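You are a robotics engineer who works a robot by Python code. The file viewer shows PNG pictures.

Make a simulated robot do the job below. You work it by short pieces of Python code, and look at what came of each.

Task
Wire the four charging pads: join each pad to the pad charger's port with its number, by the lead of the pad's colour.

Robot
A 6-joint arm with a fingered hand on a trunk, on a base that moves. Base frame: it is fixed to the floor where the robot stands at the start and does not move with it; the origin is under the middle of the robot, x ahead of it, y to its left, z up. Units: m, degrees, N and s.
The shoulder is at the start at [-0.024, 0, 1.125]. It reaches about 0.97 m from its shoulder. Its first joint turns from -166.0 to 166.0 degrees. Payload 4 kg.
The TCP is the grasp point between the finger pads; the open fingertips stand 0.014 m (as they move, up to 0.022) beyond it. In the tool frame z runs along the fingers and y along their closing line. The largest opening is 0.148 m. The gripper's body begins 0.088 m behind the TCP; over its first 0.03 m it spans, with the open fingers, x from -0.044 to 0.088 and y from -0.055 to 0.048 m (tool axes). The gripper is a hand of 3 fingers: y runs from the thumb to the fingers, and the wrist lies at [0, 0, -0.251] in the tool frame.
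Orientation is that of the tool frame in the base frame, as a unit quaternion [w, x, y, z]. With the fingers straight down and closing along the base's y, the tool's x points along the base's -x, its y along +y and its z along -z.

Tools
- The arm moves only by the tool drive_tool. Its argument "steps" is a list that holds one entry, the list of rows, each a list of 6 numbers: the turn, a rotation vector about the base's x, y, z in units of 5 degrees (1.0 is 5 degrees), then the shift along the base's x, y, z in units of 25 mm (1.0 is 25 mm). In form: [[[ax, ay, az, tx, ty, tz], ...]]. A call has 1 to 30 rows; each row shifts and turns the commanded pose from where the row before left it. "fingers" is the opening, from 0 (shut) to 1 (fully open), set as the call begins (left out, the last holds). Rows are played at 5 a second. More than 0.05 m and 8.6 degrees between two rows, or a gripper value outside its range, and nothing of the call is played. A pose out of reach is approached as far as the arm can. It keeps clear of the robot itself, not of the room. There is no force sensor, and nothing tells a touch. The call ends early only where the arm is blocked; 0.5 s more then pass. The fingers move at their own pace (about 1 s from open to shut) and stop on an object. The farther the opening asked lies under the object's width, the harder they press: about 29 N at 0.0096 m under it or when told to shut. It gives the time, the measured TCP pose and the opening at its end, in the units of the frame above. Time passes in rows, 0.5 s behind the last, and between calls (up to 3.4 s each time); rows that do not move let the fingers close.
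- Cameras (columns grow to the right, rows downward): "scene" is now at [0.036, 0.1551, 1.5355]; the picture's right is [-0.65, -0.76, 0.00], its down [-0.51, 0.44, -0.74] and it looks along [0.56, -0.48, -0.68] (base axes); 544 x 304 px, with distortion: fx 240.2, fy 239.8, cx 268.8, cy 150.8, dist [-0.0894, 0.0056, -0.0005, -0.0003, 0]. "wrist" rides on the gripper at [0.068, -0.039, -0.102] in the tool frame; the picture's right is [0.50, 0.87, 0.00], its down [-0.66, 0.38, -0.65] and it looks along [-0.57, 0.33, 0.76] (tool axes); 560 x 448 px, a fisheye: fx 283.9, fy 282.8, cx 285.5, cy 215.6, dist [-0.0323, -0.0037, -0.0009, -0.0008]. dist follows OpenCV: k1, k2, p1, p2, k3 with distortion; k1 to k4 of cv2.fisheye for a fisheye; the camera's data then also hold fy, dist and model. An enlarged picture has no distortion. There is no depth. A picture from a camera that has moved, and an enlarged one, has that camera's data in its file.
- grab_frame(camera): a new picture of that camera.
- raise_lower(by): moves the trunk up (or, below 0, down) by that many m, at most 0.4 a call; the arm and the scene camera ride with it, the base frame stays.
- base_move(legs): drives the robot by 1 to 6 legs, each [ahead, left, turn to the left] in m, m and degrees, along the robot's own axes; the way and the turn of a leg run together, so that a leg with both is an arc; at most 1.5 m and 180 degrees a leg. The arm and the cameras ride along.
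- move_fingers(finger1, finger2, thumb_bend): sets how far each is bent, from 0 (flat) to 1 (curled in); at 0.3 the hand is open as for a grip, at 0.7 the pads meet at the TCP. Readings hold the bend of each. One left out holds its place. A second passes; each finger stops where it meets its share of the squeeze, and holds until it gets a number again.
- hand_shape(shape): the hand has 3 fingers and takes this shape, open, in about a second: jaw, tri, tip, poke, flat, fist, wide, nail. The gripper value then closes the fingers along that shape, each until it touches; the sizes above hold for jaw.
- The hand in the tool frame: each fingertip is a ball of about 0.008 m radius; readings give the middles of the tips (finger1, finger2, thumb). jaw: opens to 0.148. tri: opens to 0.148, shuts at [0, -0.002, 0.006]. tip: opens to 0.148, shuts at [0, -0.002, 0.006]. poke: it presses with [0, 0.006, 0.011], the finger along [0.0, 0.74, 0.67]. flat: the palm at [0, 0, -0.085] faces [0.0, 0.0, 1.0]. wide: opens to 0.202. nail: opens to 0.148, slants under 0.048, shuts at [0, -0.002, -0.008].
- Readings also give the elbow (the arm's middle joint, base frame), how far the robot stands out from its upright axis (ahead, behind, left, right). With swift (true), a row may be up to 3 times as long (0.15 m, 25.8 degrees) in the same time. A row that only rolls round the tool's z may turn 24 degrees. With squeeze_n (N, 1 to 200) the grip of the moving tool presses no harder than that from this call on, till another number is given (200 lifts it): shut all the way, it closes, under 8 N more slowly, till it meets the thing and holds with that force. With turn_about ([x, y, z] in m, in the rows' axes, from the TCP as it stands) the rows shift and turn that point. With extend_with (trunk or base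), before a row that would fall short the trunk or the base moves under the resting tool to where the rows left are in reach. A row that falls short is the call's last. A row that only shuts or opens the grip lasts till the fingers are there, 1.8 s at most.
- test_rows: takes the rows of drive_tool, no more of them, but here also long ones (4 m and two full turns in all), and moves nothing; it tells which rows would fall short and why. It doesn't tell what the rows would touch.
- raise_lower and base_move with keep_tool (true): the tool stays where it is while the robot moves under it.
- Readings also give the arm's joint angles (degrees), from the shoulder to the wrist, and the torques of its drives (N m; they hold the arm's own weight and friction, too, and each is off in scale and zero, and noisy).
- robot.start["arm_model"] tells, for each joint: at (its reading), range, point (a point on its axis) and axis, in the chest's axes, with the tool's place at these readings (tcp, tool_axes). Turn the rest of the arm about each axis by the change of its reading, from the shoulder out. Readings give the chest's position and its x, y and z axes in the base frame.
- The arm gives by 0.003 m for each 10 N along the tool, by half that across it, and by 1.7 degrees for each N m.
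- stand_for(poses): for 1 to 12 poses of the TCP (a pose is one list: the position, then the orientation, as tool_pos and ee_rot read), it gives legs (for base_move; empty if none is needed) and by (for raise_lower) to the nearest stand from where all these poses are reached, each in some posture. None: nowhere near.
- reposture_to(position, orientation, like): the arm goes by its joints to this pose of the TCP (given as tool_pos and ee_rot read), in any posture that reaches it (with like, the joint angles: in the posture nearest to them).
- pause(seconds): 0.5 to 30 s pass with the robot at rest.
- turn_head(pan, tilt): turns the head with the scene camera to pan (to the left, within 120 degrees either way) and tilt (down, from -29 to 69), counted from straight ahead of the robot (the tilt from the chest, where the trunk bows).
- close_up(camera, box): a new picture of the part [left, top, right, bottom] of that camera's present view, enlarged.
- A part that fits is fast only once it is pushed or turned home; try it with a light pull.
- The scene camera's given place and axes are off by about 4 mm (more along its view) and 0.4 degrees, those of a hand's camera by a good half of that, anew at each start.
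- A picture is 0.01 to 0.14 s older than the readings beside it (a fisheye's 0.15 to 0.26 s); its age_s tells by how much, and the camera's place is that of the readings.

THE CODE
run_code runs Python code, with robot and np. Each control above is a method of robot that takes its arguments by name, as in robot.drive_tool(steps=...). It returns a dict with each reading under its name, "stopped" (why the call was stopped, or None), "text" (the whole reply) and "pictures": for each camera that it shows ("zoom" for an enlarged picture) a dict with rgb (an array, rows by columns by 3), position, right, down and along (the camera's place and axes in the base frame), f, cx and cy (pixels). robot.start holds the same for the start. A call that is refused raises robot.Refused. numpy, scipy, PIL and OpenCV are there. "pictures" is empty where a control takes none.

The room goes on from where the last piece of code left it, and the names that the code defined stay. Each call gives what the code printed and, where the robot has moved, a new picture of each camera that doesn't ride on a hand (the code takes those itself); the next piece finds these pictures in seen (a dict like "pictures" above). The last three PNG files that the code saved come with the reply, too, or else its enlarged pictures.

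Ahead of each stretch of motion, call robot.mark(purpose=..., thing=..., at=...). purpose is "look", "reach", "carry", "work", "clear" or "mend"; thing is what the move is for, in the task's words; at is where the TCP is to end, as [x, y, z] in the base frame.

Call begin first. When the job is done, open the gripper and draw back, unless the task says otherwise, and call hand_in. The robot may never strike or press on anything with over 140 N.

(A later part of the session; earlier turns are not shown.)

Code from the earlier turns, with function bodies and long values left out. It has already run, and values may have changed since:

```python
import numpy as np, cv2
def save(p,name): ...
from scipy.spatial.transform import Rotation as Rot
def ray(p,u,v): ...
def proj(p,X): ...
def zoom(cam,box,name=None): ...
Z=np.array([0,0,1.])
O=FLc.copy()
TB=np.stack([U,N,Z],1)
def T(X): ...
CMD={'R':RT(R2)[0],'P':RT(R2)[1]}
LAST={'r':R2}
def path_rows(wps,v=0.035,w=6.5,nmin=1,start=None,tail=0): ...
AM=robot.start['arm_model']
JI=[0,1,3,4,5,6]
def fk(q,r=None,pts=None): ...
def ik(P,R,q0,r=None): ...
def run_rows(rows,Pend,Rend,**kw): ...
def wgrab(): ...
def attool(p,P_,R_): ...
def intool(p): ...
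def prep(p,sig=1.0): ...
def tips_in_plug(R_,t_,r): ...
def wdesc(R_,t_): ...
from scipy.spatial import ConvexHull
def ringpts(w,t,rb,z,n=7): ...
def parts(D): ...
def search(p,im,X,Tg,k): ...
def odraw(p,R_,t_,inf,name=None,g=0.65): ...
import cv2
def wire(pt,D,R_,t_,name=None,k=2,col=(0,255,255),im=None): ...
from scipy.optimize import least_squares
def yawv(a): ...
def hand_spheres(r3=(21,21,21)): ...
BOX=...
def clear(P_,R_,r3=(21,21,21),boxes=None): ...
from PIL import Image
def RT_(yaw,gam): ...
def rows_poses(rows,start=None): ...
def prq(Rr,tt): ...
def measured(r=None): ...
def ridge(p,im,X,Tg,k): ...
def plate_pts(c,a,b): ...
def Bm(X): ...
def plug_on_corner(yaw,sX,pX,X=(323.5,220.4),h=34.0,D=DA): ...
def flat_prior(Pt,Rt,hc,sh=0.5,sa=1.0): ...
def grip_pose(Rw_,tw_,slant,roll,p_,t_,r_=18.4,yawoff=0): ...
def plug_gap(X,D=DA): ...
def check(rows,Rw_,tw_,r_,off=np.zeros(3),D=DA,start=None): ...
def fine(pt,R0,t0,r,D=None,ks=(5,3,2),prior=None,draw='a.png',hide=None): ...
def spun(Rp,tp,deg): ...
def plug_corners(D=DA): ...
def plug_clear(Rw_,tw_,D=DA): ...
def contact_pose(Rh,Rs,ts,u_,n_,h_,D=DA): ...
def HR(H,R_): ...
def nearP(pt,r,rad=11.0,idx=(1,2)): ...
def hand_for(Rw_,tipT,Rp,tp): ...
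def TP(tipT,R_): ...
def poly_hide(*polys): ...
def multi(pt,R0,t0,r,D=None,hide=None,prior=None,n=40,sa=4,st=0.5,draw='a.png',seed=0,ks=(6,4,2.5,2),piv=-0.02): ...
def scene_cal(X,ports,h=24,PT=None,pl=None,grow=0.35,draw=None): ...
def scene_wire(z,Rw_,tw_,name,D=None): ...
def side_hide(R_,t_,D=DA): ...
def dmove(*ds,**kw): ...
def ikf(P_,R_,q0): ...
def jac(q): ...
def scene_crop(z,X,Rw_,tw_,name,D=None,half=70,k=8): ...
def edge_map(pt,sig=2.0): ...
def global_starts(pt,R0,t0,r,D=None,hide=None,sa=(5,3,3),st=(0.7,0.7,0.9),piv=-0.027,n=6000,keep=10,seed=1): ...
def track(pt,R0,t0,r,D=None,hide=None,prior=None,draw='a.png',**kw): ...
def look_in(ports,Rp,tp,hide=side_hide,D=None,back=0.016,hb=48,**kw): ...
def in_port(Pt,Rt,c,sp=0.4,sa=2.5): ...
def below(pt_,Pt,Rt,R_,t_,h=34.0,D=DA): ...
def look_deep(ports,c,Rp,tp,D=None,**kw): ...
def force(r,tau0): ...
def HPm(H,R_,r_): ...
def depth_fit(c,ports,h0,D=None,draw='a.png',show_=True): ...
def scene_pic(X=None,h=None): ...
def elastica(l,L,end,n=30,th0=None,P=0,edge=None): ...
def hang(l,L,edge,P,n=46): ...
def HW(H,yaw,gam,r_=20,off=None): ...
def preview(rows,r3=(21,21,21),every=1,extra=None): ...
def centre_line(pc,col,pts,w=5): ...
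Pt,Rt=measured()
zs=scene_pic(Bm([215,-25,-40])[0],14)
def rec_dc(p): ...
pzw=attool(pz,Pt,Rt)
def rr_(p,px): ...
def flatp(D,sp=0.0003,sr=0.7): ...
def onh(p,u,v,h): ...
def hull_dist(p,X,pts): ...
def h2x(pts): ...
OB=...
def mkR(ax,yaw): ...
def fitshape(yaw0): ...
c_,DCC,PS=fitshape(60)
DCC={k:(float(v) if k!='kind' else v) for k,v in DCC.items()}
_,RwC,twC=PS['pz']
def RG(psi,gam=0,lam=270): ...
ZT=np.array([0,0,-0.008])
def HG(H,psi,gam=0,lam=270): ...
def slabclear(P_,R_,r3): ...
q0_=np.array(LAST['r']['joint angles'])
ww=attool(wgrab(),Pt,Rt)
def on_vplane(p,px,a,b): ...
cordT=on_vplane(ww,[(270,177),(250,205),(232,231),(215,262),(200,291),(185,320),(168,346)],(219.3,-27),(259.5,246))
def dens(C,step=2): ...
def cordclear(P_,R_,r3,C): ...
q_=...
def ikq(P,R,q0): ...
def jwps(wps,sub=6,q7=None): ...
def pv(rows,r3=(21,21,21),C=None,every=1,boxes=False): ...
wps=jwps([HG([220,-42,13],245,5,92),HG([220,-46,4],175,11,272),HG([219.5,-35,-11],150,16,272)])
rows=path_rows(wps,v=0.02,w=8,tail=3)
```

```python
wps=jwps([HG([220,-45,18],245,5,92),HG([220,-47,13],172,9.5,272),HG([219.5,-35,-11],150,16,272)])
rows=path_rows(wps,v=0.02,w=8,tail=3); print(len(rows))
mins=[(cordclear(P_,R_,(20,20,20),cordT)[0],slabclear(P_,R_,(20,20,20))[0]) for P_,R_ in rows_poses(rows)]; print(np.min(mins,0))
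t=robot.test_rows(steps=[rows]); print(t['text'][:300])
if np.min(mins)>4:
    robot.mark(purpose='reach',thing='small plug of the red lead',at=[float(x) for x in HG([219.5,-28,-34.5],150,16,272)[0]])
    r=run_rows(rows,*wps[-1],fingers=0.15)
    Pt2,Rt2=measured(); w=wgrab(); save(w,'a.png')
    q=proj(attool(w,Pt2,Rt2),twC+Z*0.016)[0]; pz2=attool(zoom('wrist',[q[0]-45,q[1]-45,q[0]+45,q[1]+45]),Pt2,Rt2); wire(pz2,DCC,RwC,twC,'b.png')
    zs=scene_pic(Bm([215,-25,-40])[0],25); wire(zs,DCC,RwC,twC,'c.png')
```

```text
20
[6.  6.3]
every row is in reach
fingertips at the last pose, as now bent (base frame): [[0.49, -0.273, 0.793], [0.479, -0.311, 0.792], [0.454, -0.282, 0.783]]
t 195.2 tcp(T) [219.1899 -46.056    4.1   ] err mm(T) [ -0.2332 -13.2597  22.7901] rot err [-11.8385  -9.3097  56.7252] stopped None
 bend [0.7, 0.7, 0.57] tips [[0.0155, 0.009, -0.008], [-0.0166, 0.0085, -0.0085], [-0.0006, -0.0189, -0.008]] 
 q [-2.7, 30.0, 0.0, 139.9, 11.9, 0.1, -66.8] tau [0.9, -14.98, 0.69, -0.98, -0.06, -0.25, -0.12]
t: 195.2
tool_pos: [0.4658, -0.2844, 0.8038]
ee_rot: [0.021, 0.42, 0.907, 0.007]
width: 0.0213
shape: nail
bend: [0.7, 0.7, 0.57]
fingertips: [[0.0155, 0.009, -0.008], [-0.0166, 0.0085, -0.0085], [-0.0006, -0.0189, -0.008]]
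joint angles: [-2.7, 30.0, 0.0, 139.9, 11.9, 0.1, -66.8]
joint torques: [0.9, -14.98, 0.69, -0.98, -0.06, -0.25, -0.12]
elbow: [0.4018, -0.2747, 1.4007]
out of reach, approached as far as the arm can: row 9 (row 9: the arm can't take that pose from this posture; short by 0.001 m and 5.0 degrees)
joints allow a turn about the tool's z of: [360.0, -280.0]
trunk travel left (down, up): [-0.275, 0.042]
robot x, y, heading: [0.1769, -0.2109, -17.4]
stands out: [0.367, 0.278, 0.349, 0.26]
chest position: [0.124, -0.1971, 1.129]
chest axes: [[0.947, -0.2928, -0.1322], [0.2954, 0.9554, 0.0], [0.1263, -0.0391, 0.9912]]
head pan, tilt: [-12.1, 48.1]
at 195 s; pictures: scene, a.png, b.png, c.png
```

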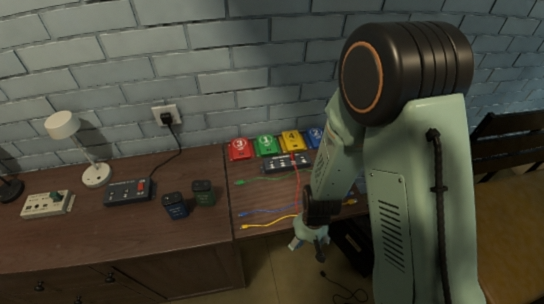

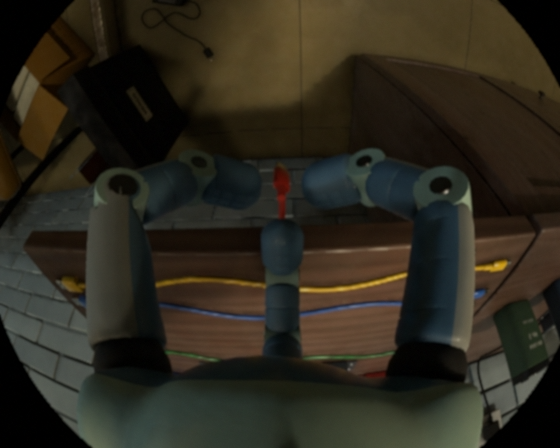

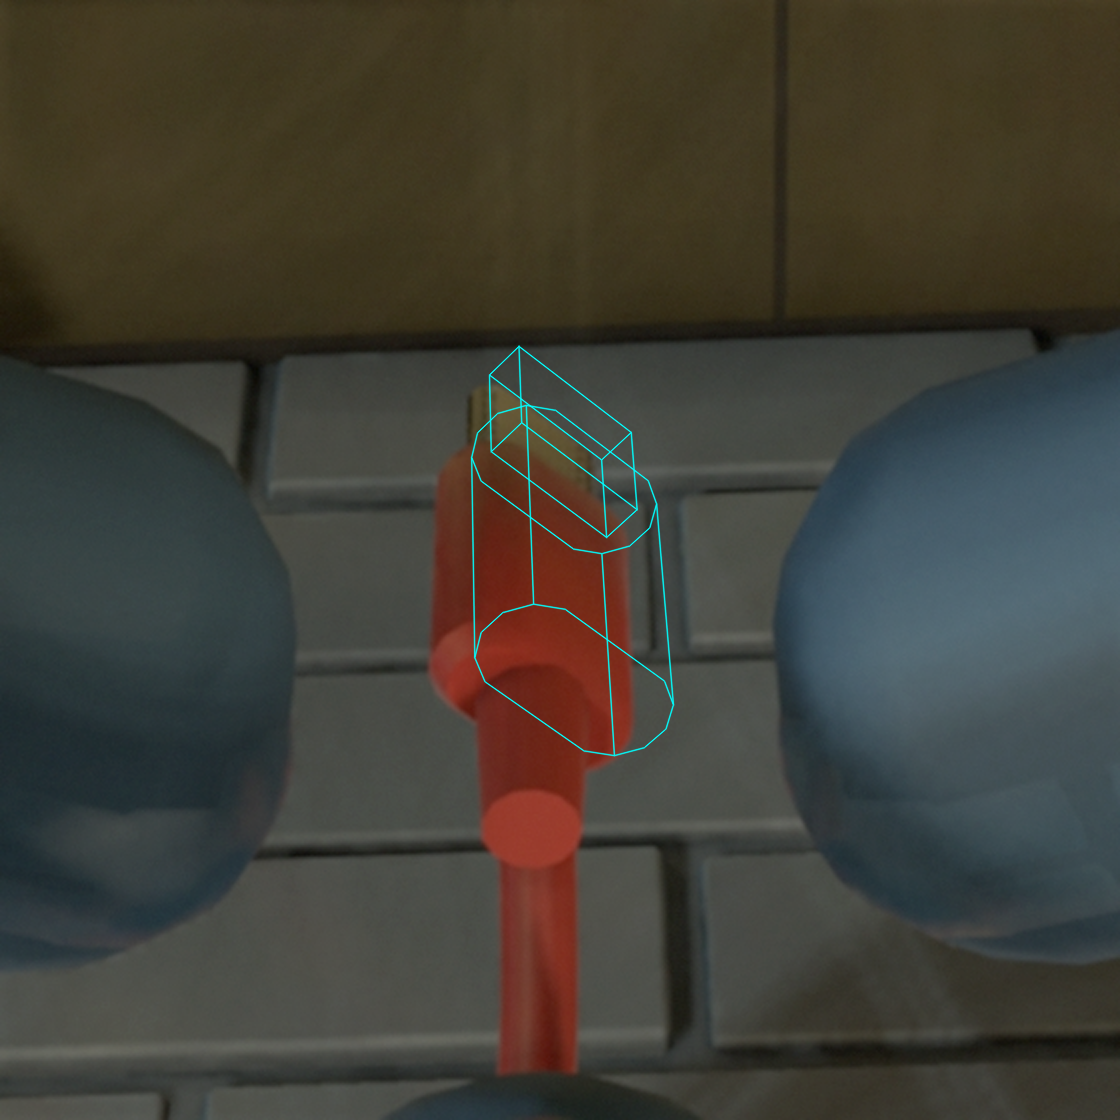

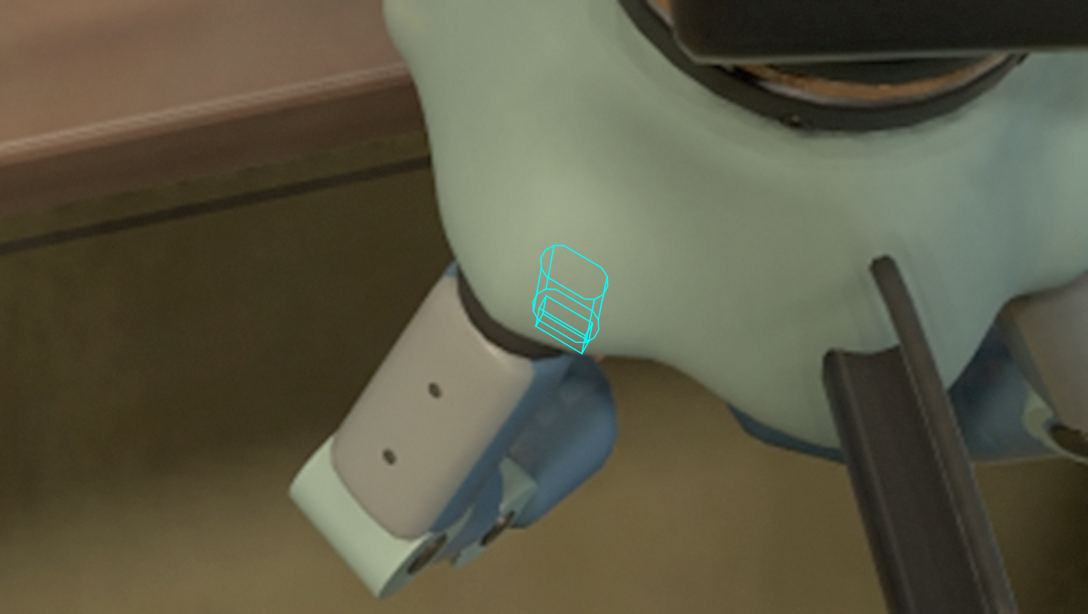

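```python
t=robot.test_rows(steps=[[[0,0,0,0,0,0.]]]); print(t['text'])
Pm_,Rm_=measured(); print(Pm_+np.array(LAST['r']['fingertips'])@Rm_.T)
# row poses as commanded
CMD_old=(HW([220,-18,12],262,-14,10.7))
P_,R_=CMD_old
for i,rw in enumerate(rows[:10]):
    R_=Rot.from_rotvec(np.radians(np.array(rw[:3])*5)).as_matrix()@R_; P_=P_+np.array(rw[3:])*0.025
    if i>=7: print(i+1,(P_+np.array(LAST['r']['fingertips'])@R_.T).round(4).tolist(),np.degrees(Rot.from_matrix(Rm_@R_.T).as_rotvec())@TB,(Pm_-P_)@TB*1000)
print(t.keys())
```

```text
every row is in reach
fingertips at the last pose, as now bent (base frame): [[0.462, -0.266, 0.813], [0.483, -0.29, 0.814], [0.451, -0.296, 0.812]]
[[ 0.4623 -0.2667  0.8116]
 [ 0.4826 -0.2915  0.8131]
 [ 0.4514 -0.297   0.8112]]
8 [[0.4623, -0.2661, 0.812], [0.4839, -0.2898, 0.8133], [0.4531, -0.297, 0.8117]] [ 0.6266  0.0383 -3.1704] [ 1.0433 -0.574  -0.376 ]
9 [[0.4643, -0.2657, 0.8115], [0.4828, -0.2919, 0.8132], [0.4513, -0.2952, 0.8109]] [-0.7715 -0.332   4.1934] [ 1.0196 -0.5857  0.0664]
10 [[0.4664, -0.2657, 0.8113], [0.4813, -0.2941, 0.8135], [0.4497, -0.2933, 0.8103]] [-2.1613 -0.8675 11.5486] [ 0.8272 -0.5753  0.2155]
dict_keys(['stopped', 'text', 'every row is in reach', 'fingertips at the last pose, as now bent (base frame)', 'pictures'])
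at 195 s; pictures: scene
```

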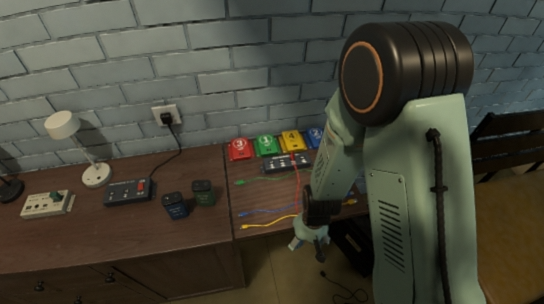

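```python
def resync():
    key='fingertips at the last pose, as now bent (base frame)'; A=[]
    for d in np.arange(10)*0.0001-0.00045:
        t=robot.test_rows(steps=[[[0,0,0]+[float(d/0.025)]*3]]); A.append(np.array(t[key])-d)
    A=np.mean(A,0); F_=np.array(LAST['r']['fingertips']); Pm_,Rm_=measured()
    def f(x):
        R_=Rot.from_rotvec(x[3:]).as_matrix()@Rm_; return np.r_[((Pm_+x[:3]+F_@R_.T)-A).ravel()/0.0002,np.degrees(x[3:])/0.3]
    x=least_squares(f,np.zeros(6),x_scale=1e-3).x; print('cmd-meas',(x[:3]@TB*1000).round(2),np.degrees(x[3:]@TB).round(2))
    CMD['P'],CMD['R']=Pm_+x[:3],Rot.from_rotvec(x[3:]).as_matrix()@Rm_
resync()
OB2=dict(body=[(437,480),(433,560),(431,660),(440,690),(465,713),(600,766),(625,748),(633,700),(630,620),(626,540),(615,508),(460,452)],shell=[(468,400),(467,435),(480,386),(497,388),(590,448),(597,470)],rel=[(478,730),(482,820),(586,740),(582,825),(530,868)])
def fitmulti(views,R0_,t0_,D,prior=None):
    PP=parts(D)
    def f(x):
        R_=Rot.from_rotvec(np.radians(x[3:])).as_matrix()@R0_; t_=t0_+x[:3]/1000; res=[]
        for p,ob in views:
            for nm,pts in ob.items(): res+=list(hull_dist(p,t_+PP[nm]/1000@R_.T,h2x(pts))/1.5)
        return np.array(res+(list(prior(R_,t_)) if prior else []))
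    s=least_squares(f,np.zeros(6),loss='soft_l1'); x=s.x
    return Rot.from_rotvec(np.radians(x[3:])).as_matrix()@R0_,t0_+x[:3]/1000,s
Rw2,tw2,s=fitmulti([(pz2,OB2)],RwC,twC,DCC); print(wdesc(Rw2,tw2),s.cost)
Rw2,tw2,s=fitmulti([(pz2,OB2),(pzw,OB['pz'])],RwC,twC,DCC); print(wdesc(Rw2,tw2),s.cost)
wire(pz2,DCC,Rw2,tw2,'b.png'); wire(pzw,DCC,Rw2,tw2,'a.png')
```

```text
cmd-meas [-0.84 -0.39  1.1 ] [-0.32  0.04  0.23]
tip [221.   -26.39 -50.56] axis [ 0.003  0.002 -1.   ] (yaw 30.6) top [0.668 0.744 0.003] 2.2882709353884163
tip [220.84 -27.61 -48.49] axis [ 0.002 -0.001 -1.   ] (yaw -27.6) top [0.693 0.721 0.001] 20.569775713016625
at 195 s; pictures: scene, b.png, a.png
```

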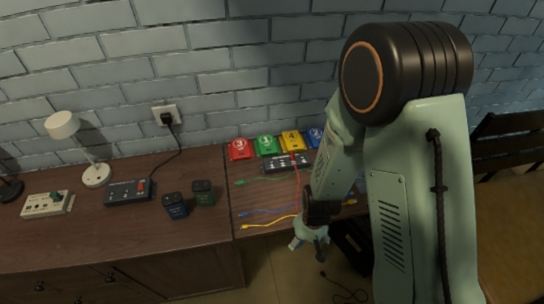

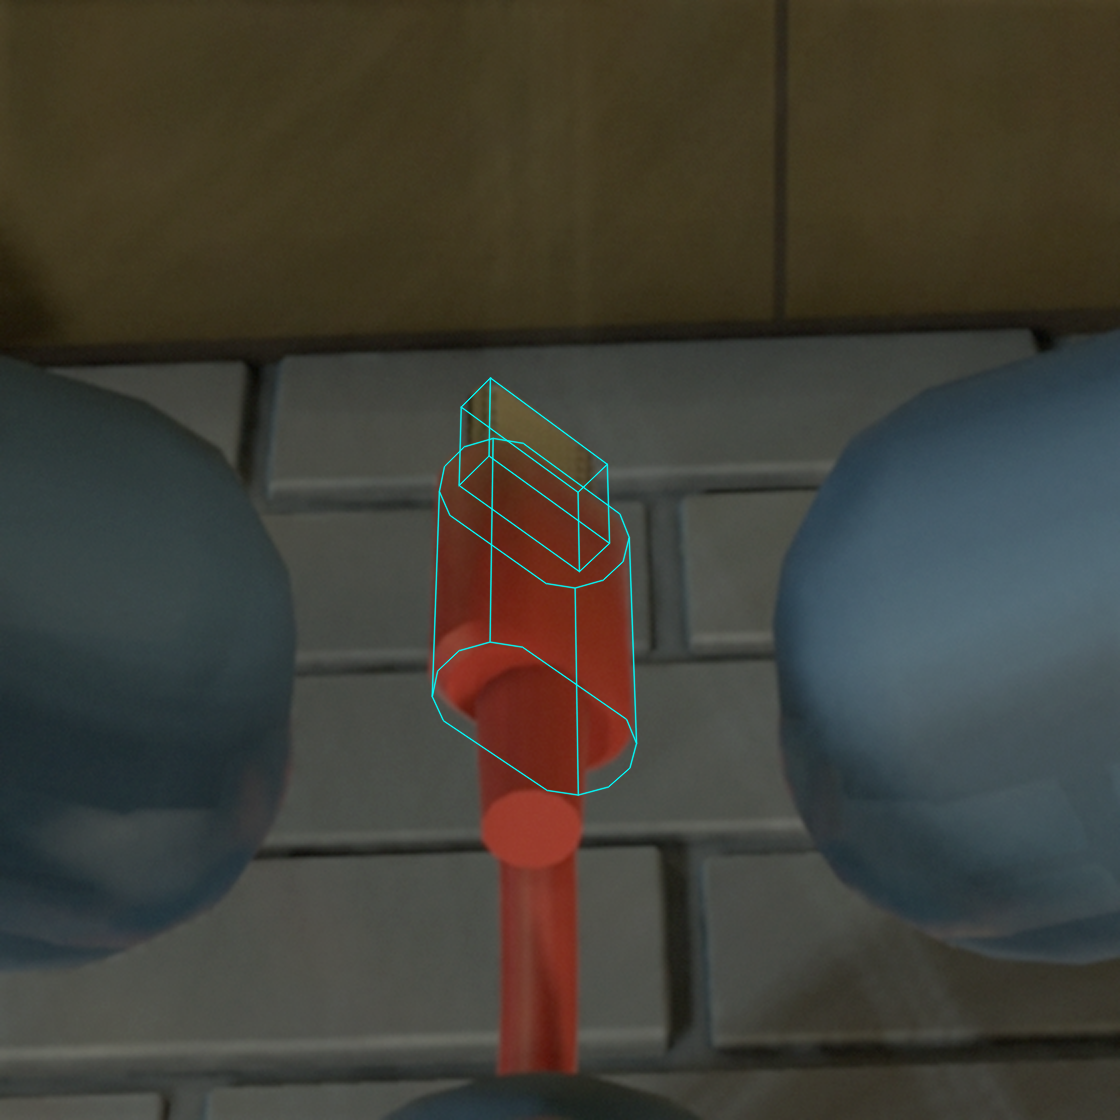

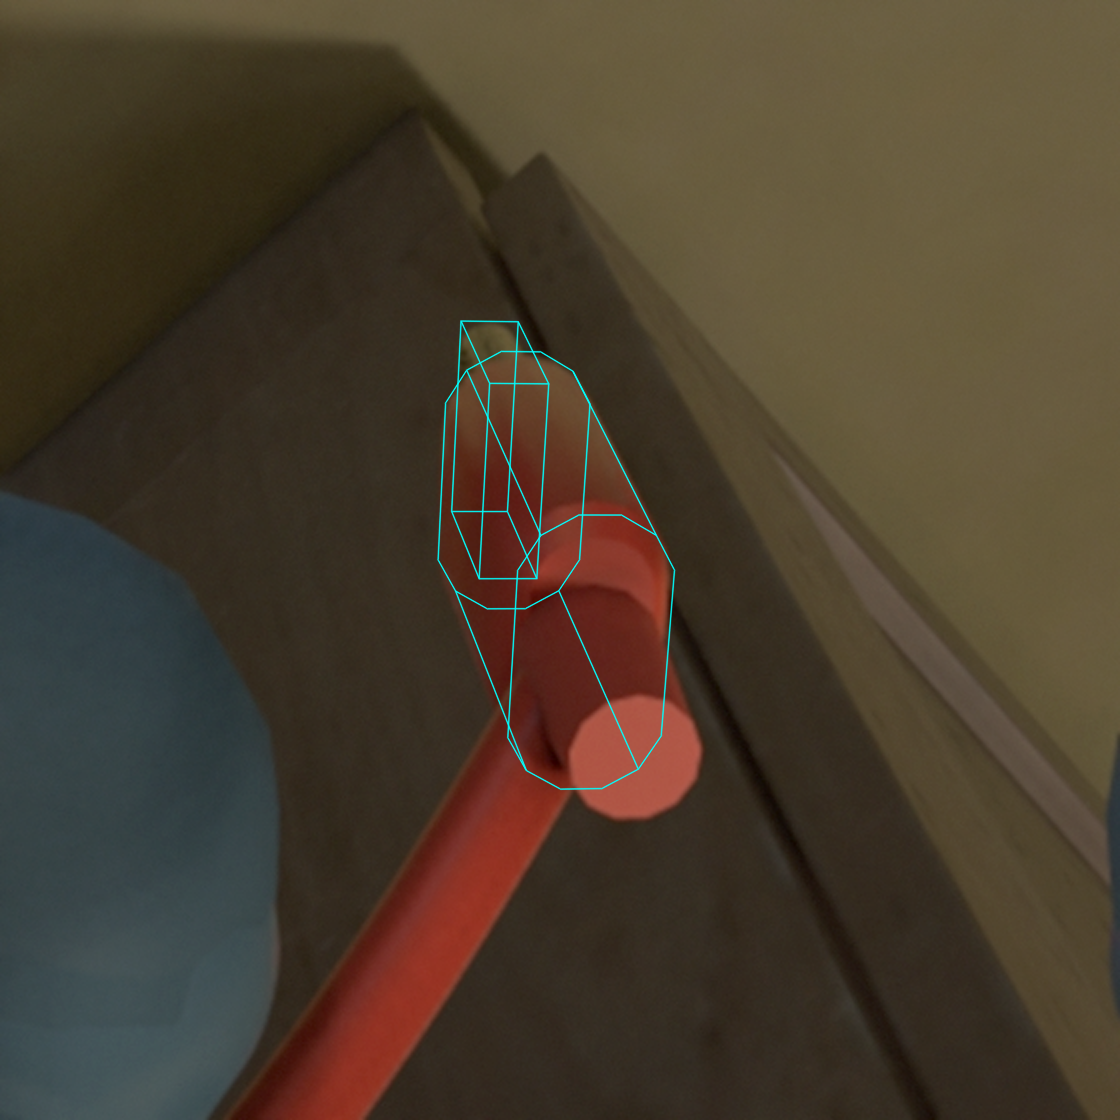

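```python
twC=Bm([220.9,-27.3,-49])[0]; RwC=Rw2
qn=np.array(LAST['r']['joint angles']); _,Ra_,_=fk(qn,None); q2_=qn.copy(); q2_[5]-=5; q2_[6]+=4; q2_[4]-=0; _,Rb_,_=fk(q2_,None)
R1_=Rb_@Ra_.T@CMD['R']; P1_=CMD['P']+CMD['R']@ZT-R1_@ZT
def onerow(P0,R0,P1,R1): return [float(a) for a in np.r_[np.degrees(Rot.from_matrix(R1@R0.T).as_rotvec())/5,(P1-P0)/0.025]]
end=HG([220.9,-34,-10],150,16,272)
rows=[onerow(CMD['P'],CMD['R'],P1_,R1_)]+path_rows([HG([220.5,-45,9],172,11,272),end],v=0.02,w=8,tail=3,start=(P1_,R1_))
pv(rows,(19,19,19),cordT)
```

```text
0 [218. -47.  13.] (17.9, 24) (10.4, 24)  [ -3.7  29.8   0.  143.1   9.2  -7.7 -59.2] 
1 [219. -47.  13.] (17.7, 24) (10.4, 24)  [ -3.6  29.9   0.  143.3   7.4  -8.2 -54.7] 
2 [219. -46.  12.] (17.5, 24) (11.2, 24)  [ -3.3  30.1   0.  143.8   4.5  -9.6 -45.9] 
3 [220. -46.  11.] (17.5, 24) (13.5, 24)  [ -3.1  30.3   0.  144.3   2.7 -11.2 -37.2] 
4 [220. -45.  10.] (17.6, 24) (16.7, 24)  [ -2.9  30.6   0.  144.8   2.  -12.9 -29.4] 
5 [220. -44.   8.] (17.0, 24) (18.9, 19)  [ -2.8  31.1   0.  145.2   1.5 -14.9 -22. ] 
6 [221. -42.   4.] (14.1, 24) (16.3, 19)  [ -2.7  32.3   0.  145.5   0.9 -17.7 -14.4] 
7 [221. -38.  -2.] (10.1, 24) (12.7, 19)  [ -2.6  33.8   0.  145.6   0.6 -21.   -7.2] 
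8 [221. -35.  -8.] (7.6, 24) (10.3, 19)  [ -2.7  35.3   0.  145.6   0.9 -23.8  -1.3] 
9 [221. -34. -10.] (7.0, 24) (9.3, 0)  [ -2.7  36.    0.  145.6   1.2 -25.2   1.4] 
10 [221. -34. -10.] (7.0, 24) (9.3, 0)  [ -2.7  36.    0.  145.6   1.2 -25.2   1.4] 
11 [221. -34. -10.] (7.0, 24) (9.3, 0)  [ -2.7  36.    0.  145.6   1.2 -25.2   1.4] 
12 [221. -34. -10.] (7.0, 24) (9.3, 0)  [ -2.7  36.    0.  145.6   1.2 -25.2   1.4]
at 195 s; pictures: none, as the robot has not moved
```

```python
r=run_rows(rows,*end)
if 'short' in r['text']: resync()
Pt3,Rt3=measured(); w=wgrab(); save(w,'a.png')
q=proj(attool(w,Pt3,Rt3),twC+Z*0.016)[0]; pz3=attool(zoom('wrist',[q[0]-45,q[1]-45,q[0]+45,q[1]+45]),Pt3,Rt3); wire(pz3,DCC,RwC,twC,'b.png')
```

```text
t 197.9 tcp(T) [219.6284 -31.0731 -16.4   ] err mm(T) [-1.1946  0.7232  1.2901] rot err [-0.0152 -0.2    -0.1907] stopped None
 bend [0.7, 0.7, 0.57] tips [[0.0155, 0.009, -0.008], [-0.0166, 0.0085, -0.0085], [-0.0006, -0.0189, -0.008]] 
 q [-2.8, 36.0, 0.0, 145.6, 1.7, -25.2, 1.0] tau [1.48, -15.76, 0.44, -0.14, 0.02, -0.47, -0.15]
at 198 s; pictures: scene, a.png, b.png
```

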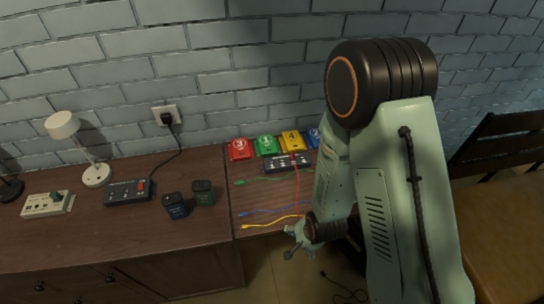

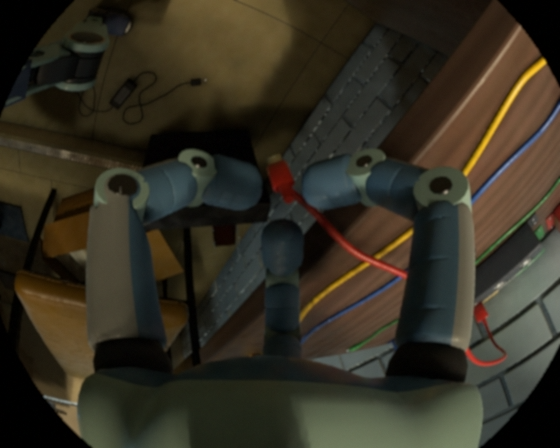

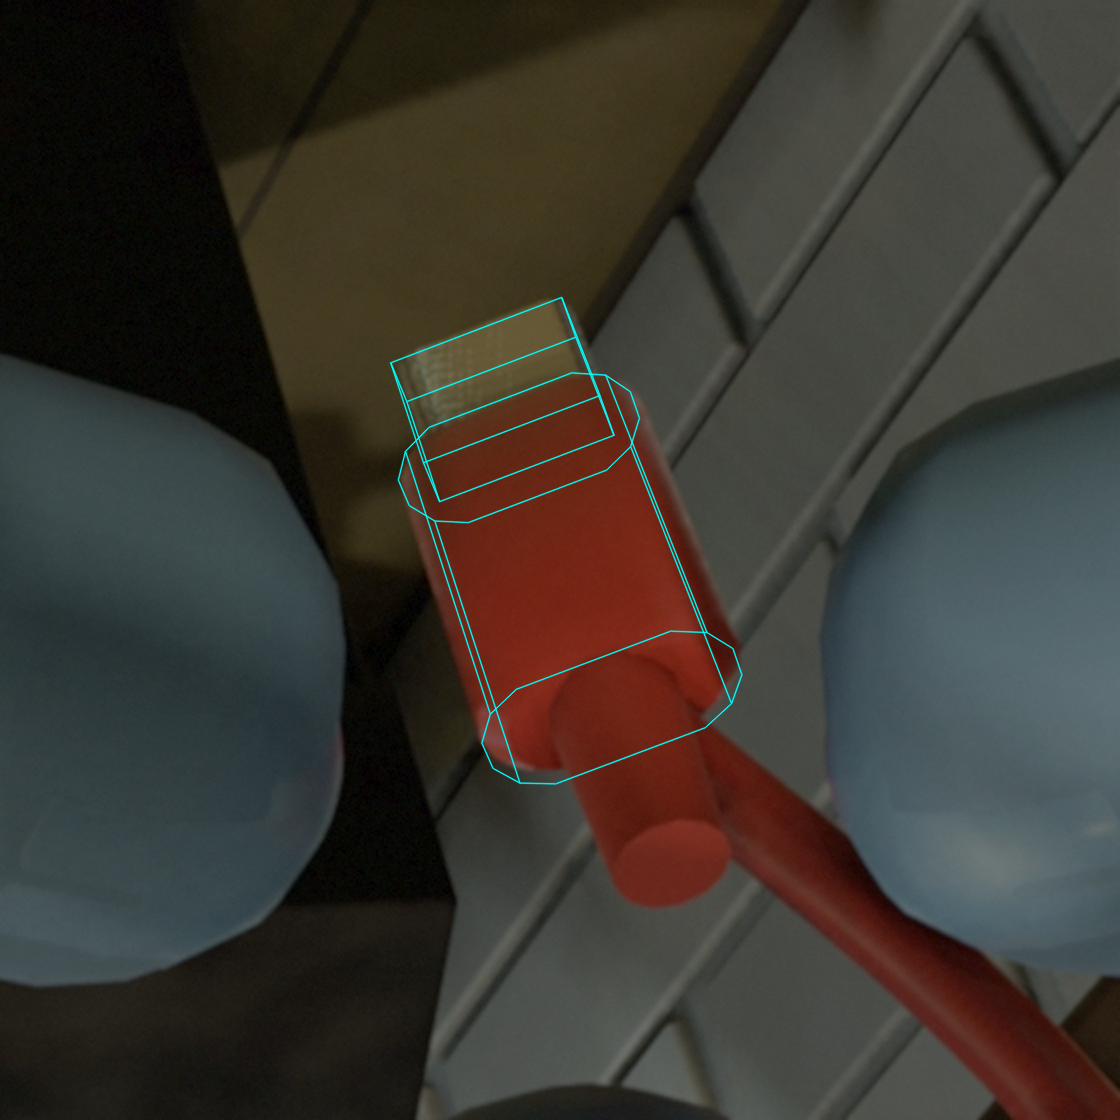

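```python
g=HG([222.2,-29,-32],150,16,272)
rows=path_rows([g],v=0.008,tail=1); pv(rows,(18,18,18),cordT)
r=run_rows(rows,*g)
Pt4,Rt4=measured(); q=proj(attool(wgrab(),Pt4,Rt4),twC+Z*0.016)[0]; pz4=attool(zoom('wrist',[q[0]-45,q[1]-45,q[0]+45,q[1]+45]),Pt4,Rt4); wire(pz4,DCC,RwC,twC,'a.png')
print(((Pt4+np.array(r['fingertips'])@Rt4.T-twC)@RwC*1000).round(1))
```

```text
0 [221. -33. -12.] (6.4, 24) (7.3, 0)  [ -2.7  36.5   0.  145.4   1.1 -25.4   1.4] 
1 [221. -32. -18.] (4.8, 24) (4.7, 0)  [ -2.6  37.6   0.  144.8   1.  -26.    1.4] 
2 [222. -31. -24.] (3.4, 24) (3.4, 0)  [ -2.5  38.8   0.  144.2   0.9 -26.6   1.4] 
3 [222. -30. -30.] (2.2, 24) (4.5, 0)  [ -2.4  39.9   0.  143.6   0.8 -27.1   1.4] 
4 [222. -29. -32.] (1.6, 24) (5.6, 0)  [ -2.4  40.4   0.  143.3   0.8 -27.3   1.4] 
5 [222. -29. -32.] (1.6, 24) (5.6, 0)  [ -2.4  40.4   0.  143.3   0.8 -27.3   1.4] 
t 199.2 tcp(T) [222.2629 -25.6666 -39.5   ] err mm(T) [0.1398 1.1296 0.1901] rot err [-0.0152 -0.2    -0.1907] stopped None
 bend [0.7, 0.7, 0.57] tips [[0.0155, 0.009, -0.008], [-0.0166, 0.0085, -0.0085], [-0.0006, -0.0189, -0.008]] 
 q [-2.3, 40.5, 0.0, 143.3, 1.1, -27.4, 1.1] tau [1.58, -15.98, 0.5, 0.04, -0.11, -0.59, -0.08]
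[[ 15.7  -3.9 -19.8]
 [ -7.9  17.9 -19.9]
 [-14.4 -12.2 -12. ]]
at 199 s; pictures: scene, a.png
```

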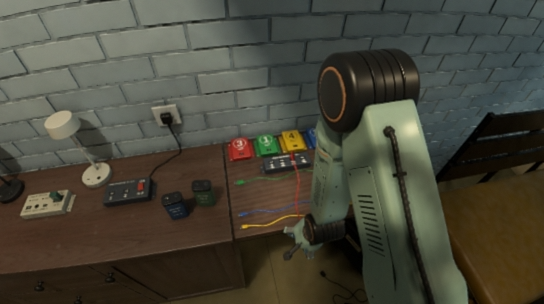

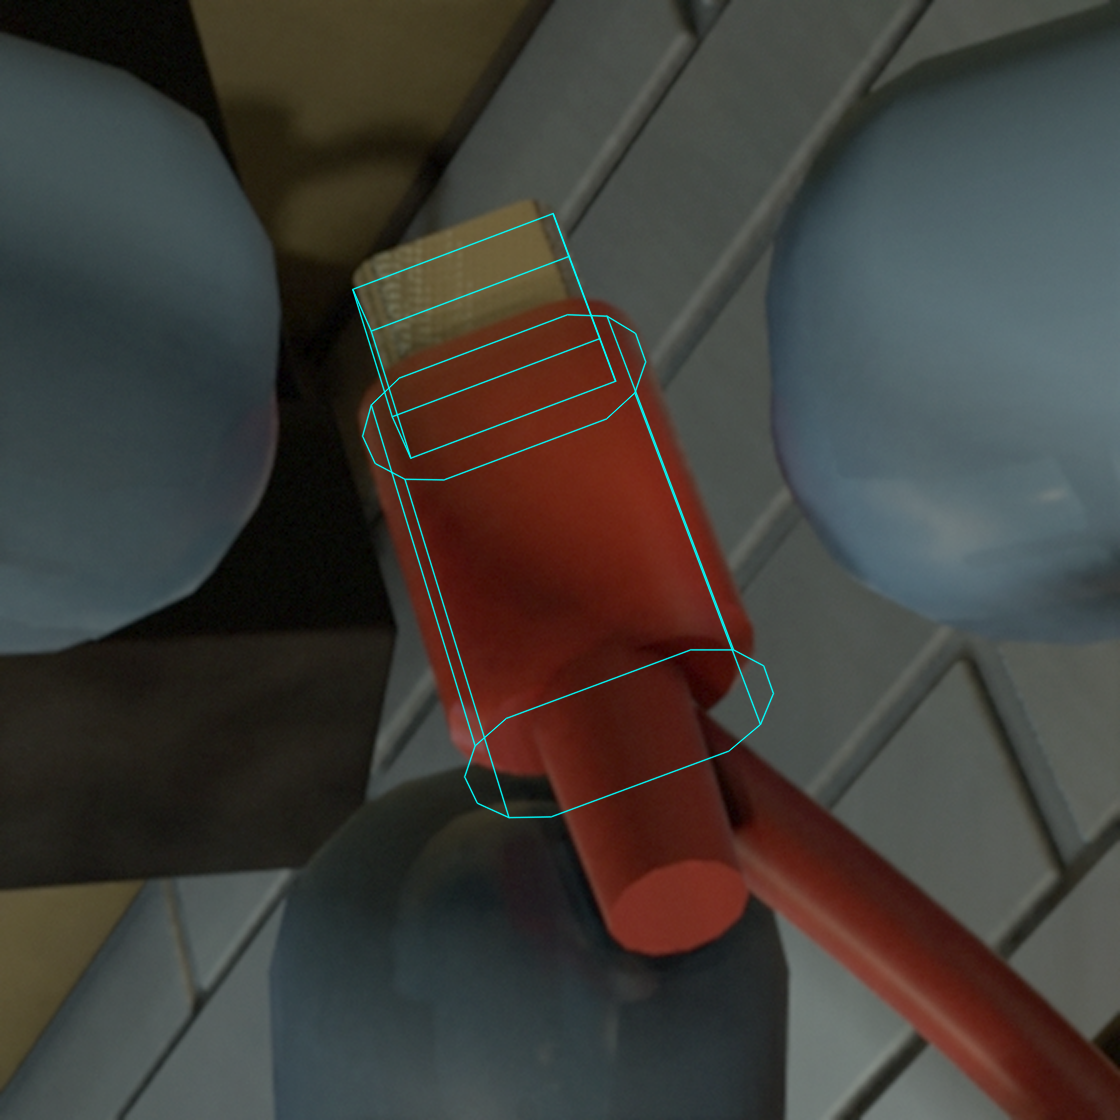

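```python
r=dmove([0,0,0],[0,0,0],[0,0,0],[0,0,0],fingers=0.0,squeeze_n=6)
Pt5,Rt5=measured()
RpC=Rt4.T@RwC; tpC=Rt4.T@(twC-Pt4)
q=proj(intool(wgrab()),tpC-RpC[:,2]*0.014)[0]; pt=intool(zoom('wrist',[q[0]-45,q[1]-45,q[0]+45,q[1]+45])); wire(pt,DCC,RpC,tpC,'a.png')
print(tips_in_plug(RpC,tpC,r).round(1))
```

```text
t 200.8 tcp(T) [222.2921 -25.7622 -39.4   ] err mm(T) [0.1691 1.034  0.2901] rot err [-0.0111 -0.2223 -0.032 ] stopped None
 bend [0.74, 0.73, 0.62] tips [[0.0083, 0.0039, -0.009], [-0.0093, 0.0063, -0.0079], [0.0, -0.0106, -0.008]] 
 q [-2.3, 40.5, 0.0, 143.3, 1.1, -27.4, 1.0] tau [1.16, -15.96, 0.32, 0.21, -0.03, -0.45, -0.03]
[[  6.9  -2.6 -19.3]
 [ -4.   11.4 -18.8]
 [ -8.5  -6.8 -14.3]]
at 201 s; pictures: scene, a.png
```

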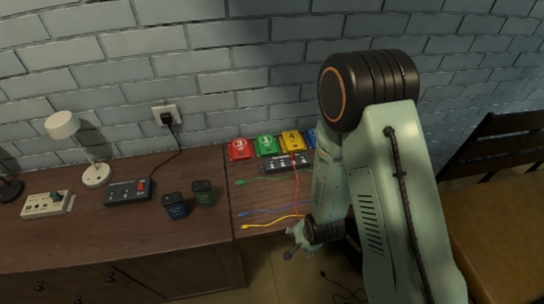

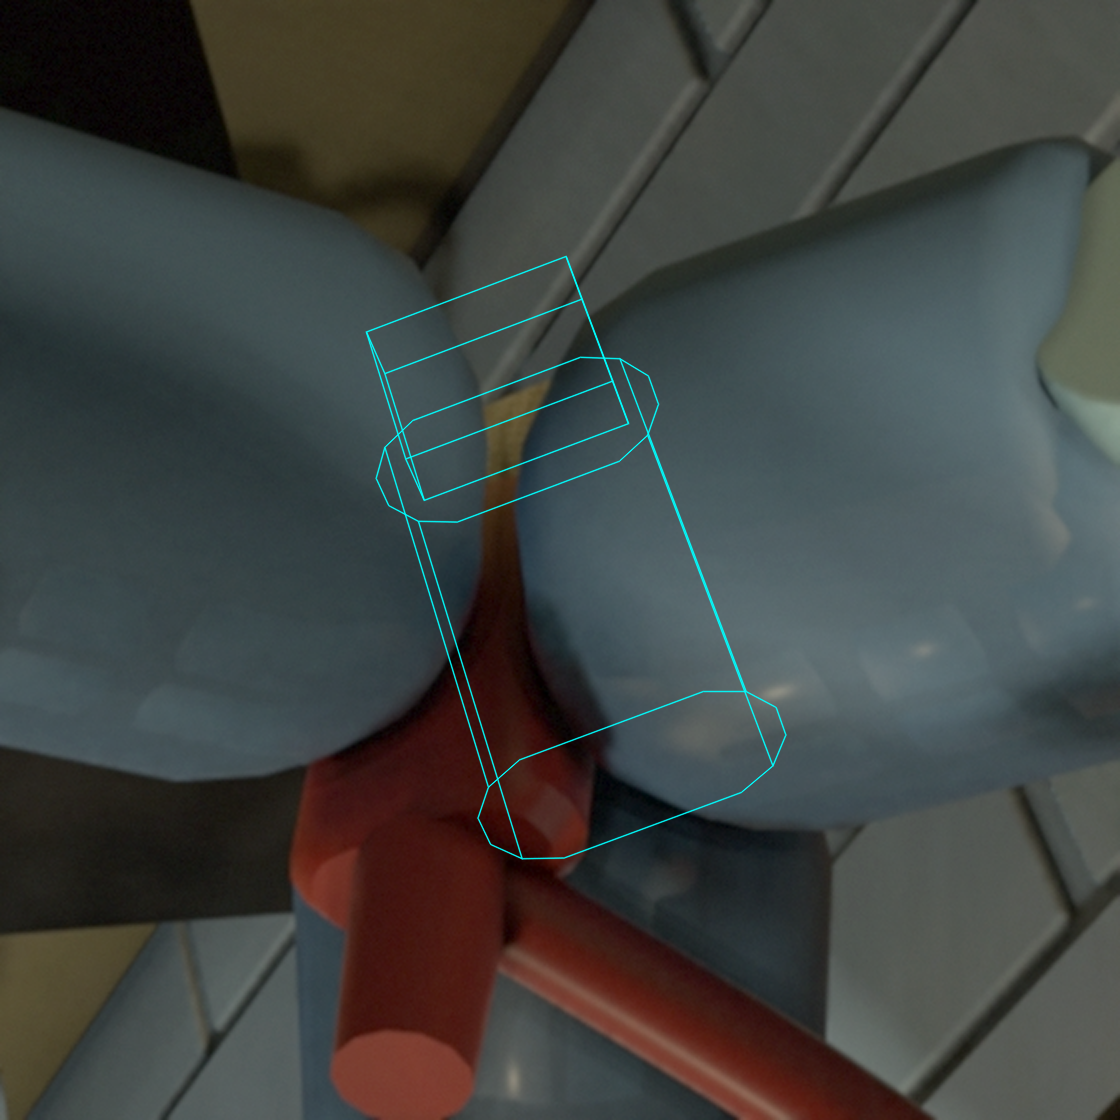

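```python
q=proj(intool(wgrab()),np.array([0,0,-0.010]))[0]; pt=intool(zoom('wrist',[q[0]-46,q[1]-42,q[0]+46,q[1]+50]))
def show2(p,name,g=0.55,k=2): Image.fromarray(cv2.resize((255*(p['rgb']/255.)**g).astype(np.uint8),None,fx=k,fy=k,interpolation=cv2.INTER_CUBIC)).save(name)
show2(pt,'a.png')
zs=scene_pic(Bm([215,-25,-40])[0],25); show2(zs,'b.png')
```

```text
at 201 s; pictures: a.png, b.png
```

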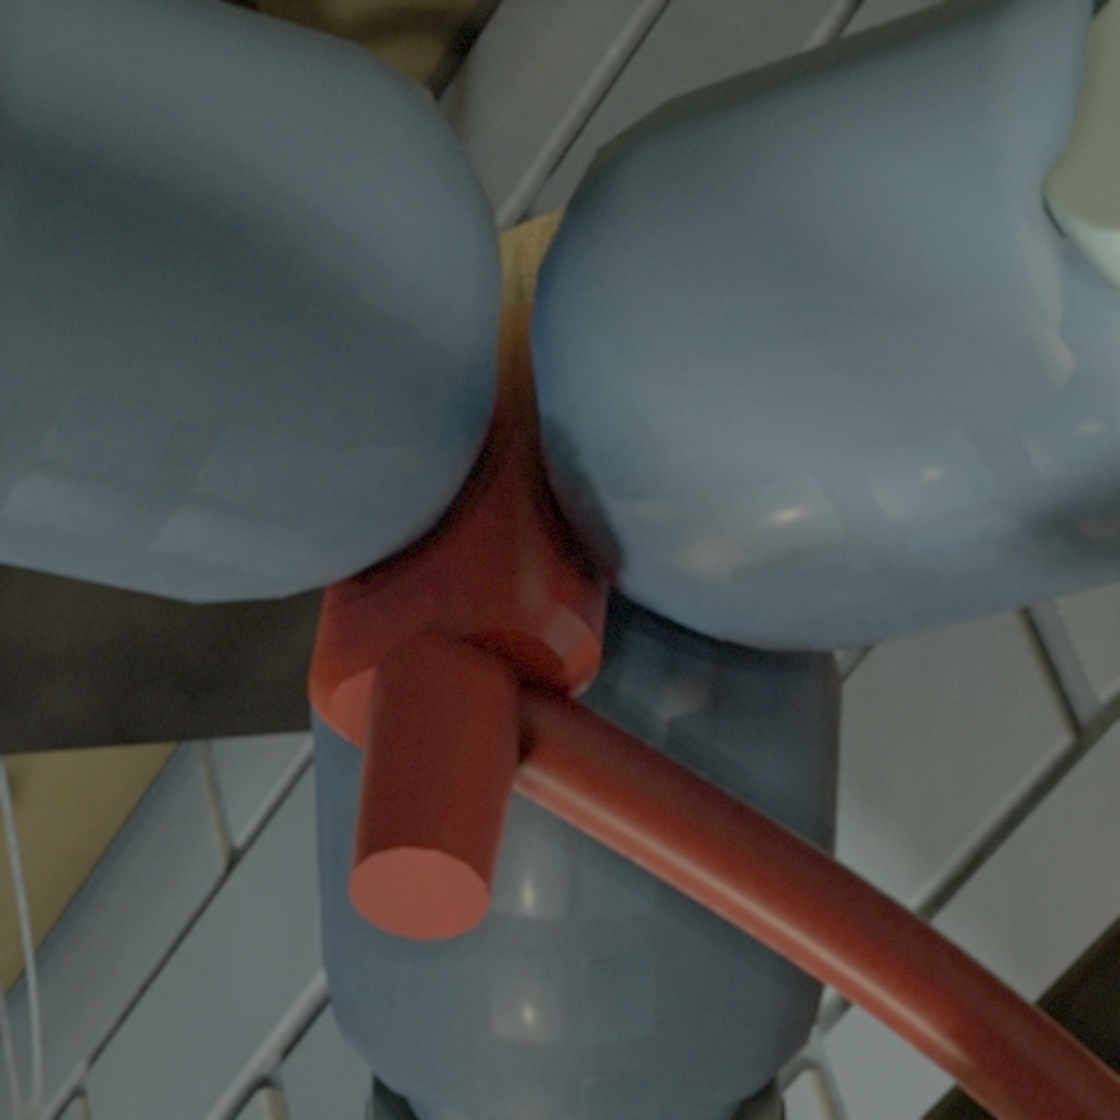

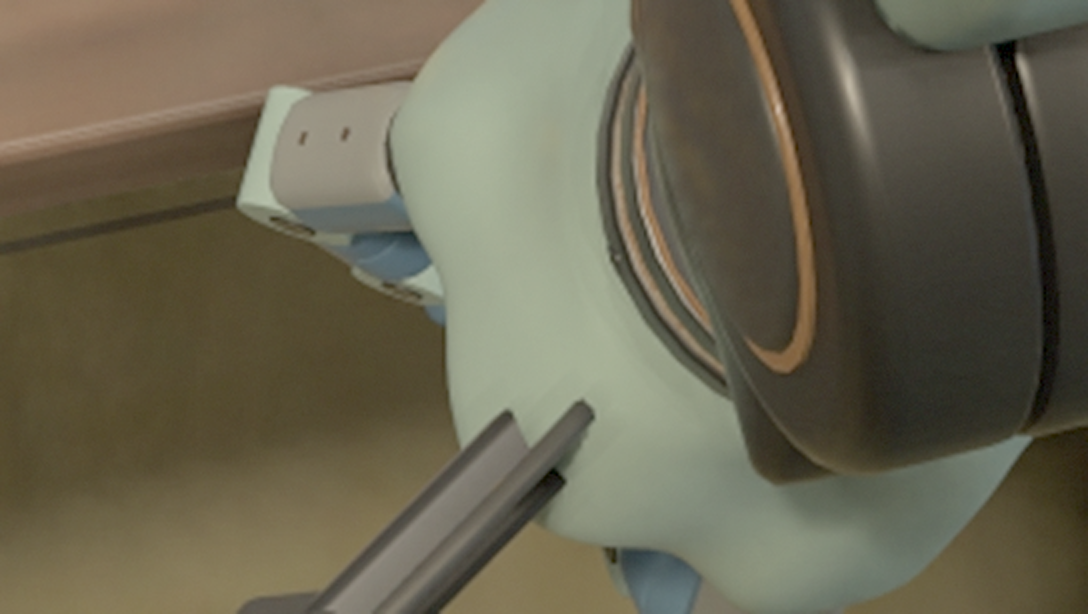

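```python
def stad(w,t,z,n=9): return np.array(ringpts(w,t,t*0.999,z,n))
def partsC(D):
    l=D['sl'];L=l+D['bl'];cf=D['cf'];cr=D['cr'];ct=D.get('ct',0.15);c2=D.get('c2',cr)
    body=np.vstack([stad(D['bw']-cf,D['bt']-cf,-l),stad(D['bw'],D['bt'],-l-cf),stad(D['bw'],D['bt'],-L+c2),stad(D['bw']-cr,D['bt']-cr,-L)])
    shell=np.vstack([stad(D['sw']-ct,D['st']-ct,0),stad(D['sw'],D['st'],-ct*2),stad(D['sw'],D['st'],-l)])
    rel=np.vstack([stad(D['r0'],D['r0'],-L),stad(D['r1'],D['r1'],-L-D['rl'])])
    return {'body':body,'shell':shell,'rel':rel}
def insideC(D,X,k,m=0.05):
    l=D['sl'];L=l+D['bl'];z=X[...,2]
    def sd(w,t): return np.hypot(np.maximum(np.abs(X[...,0])-(w-t),0),X[...,1])-t
    if k=='shell': return (z<-m)&(z>-l)&(sd(D['sw'],D['st'])<-m)
    if k=='body': return (z<-l-m)&(z>-L+m)&(sd(D['bw'],D['bt'])+np.maximum(0,(D.get('c2',D['cr'])-(z+L)))*D['cr']/D.get('c2',D['cr'])<-m)
    return (z<-L)&(z>-L-D['rl']+m)&(np.hypot(X[...,0],X[...,1])<D['r0']+(D['r1']-D['r0'])*(-L-z)/D['rl']-m)
def recC(D,o,step=0.4):
    PP=partsC(D);d=np.array([0,0,-17.])-o;d/=np.linalg.norm(d);e1=np.cross(d,[0.3,0.2,1]);e1/=np.linalg.norm(e1);e2=np.cross(d,e1);out=[]
    def add(nm,seq,P_,q):
        acc=0
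        for i,j in seq:
            Ln=np.linalg.norm(q[i]-q[j])*np.linalg.norm(o)
            if Ln<1e-3: continue
            while acc<Ln: out.append((nm,i,j,acc/Ln)); acc+=step
            acc-=Ln
    for nm,P_ in PP.items():
        V=P_-o;q=np.stack([V@e1,V@e2],1)/(V@d)[:,None];hv=ConvexHull(q).vertices
        seq=[(i,j) for i,j in zip(hv,np.roll(hv,-1)) if not(nm=='shell' and min(i,j)>=72) and not(nm=='rel' and (max(i,j)<36 or min(i,j)>=36))]
        add(nm,seq,P_,q)
        if nm=='rel': add(nm,[(36+i,36+(i+1)%36) for i in range(36)],P_,q)
    X=np.array([PP[nm][i]*(1-s)+PP[nm][j]*s for nm,i,j,s in out]); u_=o-X; u_/=np.linalg.norm(u_,axis=1)[:,None]
    ry=X[:,None]+u_[:,None]*np.arange(0.1,40,0.3)[None,:,None]; nms=np.array([x[0] for x in out]); bad=np.zeros(len(X),bool)
    for k in PP: bad|=insideC(D,ry,k,-0.15 if True else 0).any(1)&(nms!=k)
    bad|=(nms=='body')&insideC(D,X[:,None]-u_[:,None]*np.arange(0.1,40,0.3)[None,:,None],'rel').any(1)
    bad|=(nms=='rel')&(X[:,2]>-D['sl']-D['bl']-0.8)
    return [x for x,b in zip(out,bad) if not b]
def ptsC(D,rec):
    PP=partsC(D); a=np.array([PP[nm][i] for nm,i,j,s in rec]); b=np.array([PP[nm][j] for nm,i,j,s in rec]); s=np.array([x[3] for x in rec])[:,None]
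    return (a*(1-s)+b*s)/1000,(b-a)/np.linalg.norm(b-a,axis=1)[:,None]
def fmask2(p,tips,X,m=0.0):
    o=p['position'];d=X-o;L=np.linalg.norm(d,axis=1);d=d/L[:,None];hid=np.zeros(len(X),bool)
    for t,az in zip(tips,(30,150,-90)):
        t=np.array(t);e=np.array([np.cos(np.radians(az)),np.sin(np.radians(az)),0]);sl=np.radians(np.clip(45+(0.006-t[2])*1700,40,85));ax=e*np.sin(sl)-Z*np.cos(sl);do=e*np.cos(sl)+Z*np.sin(sl)
        for c,rad in ((t,0.0084+m),(t+ax*0.005+do*0.001,0.0098+m),(t+ax*0.012+do*0.002,0.0108+m),(t+ax*0.02+do*0.002,0.0118+m)):
            s=d@(c-o);hid|=(s<L+0.002)&(np.linalg.norm(o+s[:,None]*d-c,axis=1)<rad)
    return hid
def rob(e,sc): return sc*np.sign(e)*np.sqrt(np.log1p((e/sc)**2))
def obsC(p,im,D,R_,t_,k,tips=None,hide=None):
    o=R_.T@(p['position']-t_)*1000;rec=recC(D,o);M,Tg=ptsC(D,rec);X=t_+M@R_.T
    Q,Nn,ok=search(p,im,X,Tg@R_.T,k);vis=~fmask2(p,tips,X) if tips is not None else np.ones(len(X),bool)
    if hide: vis&=~hide(proj(p,X))
    return dict(rec=rec,M=M,Q=Q,Nn=Nn,ok=ok&vis,vis=vis)
def cfit(p,D,R0,t0,tips=None,ks=(8,5,3,2.5),prior=None,hide=None,im=None):
    im=prep(p) if im is None else im;R_,t_=R0.copy(),np.array(t0,float)
    for k in ks:
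        ob=obsC(p,im,D,R_,t_,k,tips,hide);ok=ob['ok']
        def f(x):
            Rr=Rot.from_rotvec(x[3:]).as_matrix()@R_;tt=t_+x[:3];e=((proj(p,tt+ob['M'][ok]@Rr.T)-ob['Q'][ok])*ob['Nn'][ok]).sum(1)
            return np.concatenate([rob(e,max(0.7,k/4))/1.5,prior(Rr,tt) if prior else [],x[:3]/0.01,x[3:]/0.3])
        s=least_squares(f,np.zeros(6),x_scale=[1e-3]*3+[1e-2]*3);R_=Rot.from_rotvec(s.x[3:]).as_matrix()@R_;t_=t_+s.x[:3]
    ob['e']=((proj(p,t_+ob['M']@R_.T)-ob['Q'])*ob['Nn']).sum(1); ob['score']=float(np.exp(-(ob['e'][ok]/0.9)**2).sum()); ob['nvis']=int(ob['vis'].sum()); ob['sd']=np.sqrt(np.diag(np.linalg.inv(s.jac.T@s.jac))); ob['pt']=p
    return R_,t_,ob
DCC.update(ct=0.15,c2=1.1)
V_=[[pzw,RwC,twC],[pz2,RwC,twC],[pz3,RwC,twC],[pz4,RwC,twC+TB@np.array([0.0003,-0.0003,-0.0006])]]
vert=lambda Rr,tt:list(np.degrees(Rr[:2,2])/0.4)+list((tt-twC)/0.0015)
ims=[]
for v_ in V_:
    v_[1],v_[2],ob=cfit(v_[0],DCC,v_[1],v_[2],ks=(12,8,5,3),prior=vert); print(wdesc(v_[1],v_[2]),round(ob['score']),ob['nvis']); ims.append(odraw(v_[0],v_[1],v_[2],ob)[160:1000,200:900])
Image.fromarray(np.hstack(ims[:2])).save('a.png'); Image.fromarray(np.hstack(ims[2:])).save('b.png')
```

```text
tip [221.04 -27.63 -47.57] axis [-0.005  0.001 -1.   ] (yaw 167.4) top [ 0.696  0.718 -0.003] 118 160
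tip [221.04 -26.46 -50.38] axis [ 0.002  0.005 -1.   ] (yaw 63.3) top [0.675 0.738 0.005] 132 199
tip [220.26 -27.82 -47.99] axis [ 0.004 -0.002 -1.   ] (yaw -23.8) top [0.688 0.726 0.001] 127 219
tip [220.96 -27.25 -50.19] axis [ 0.002 -0.001 -1.   ] (yaw -15.2) top [0.686 0.727 0.001] 131 228
at 201 s; pictures: a.png, b.png
```

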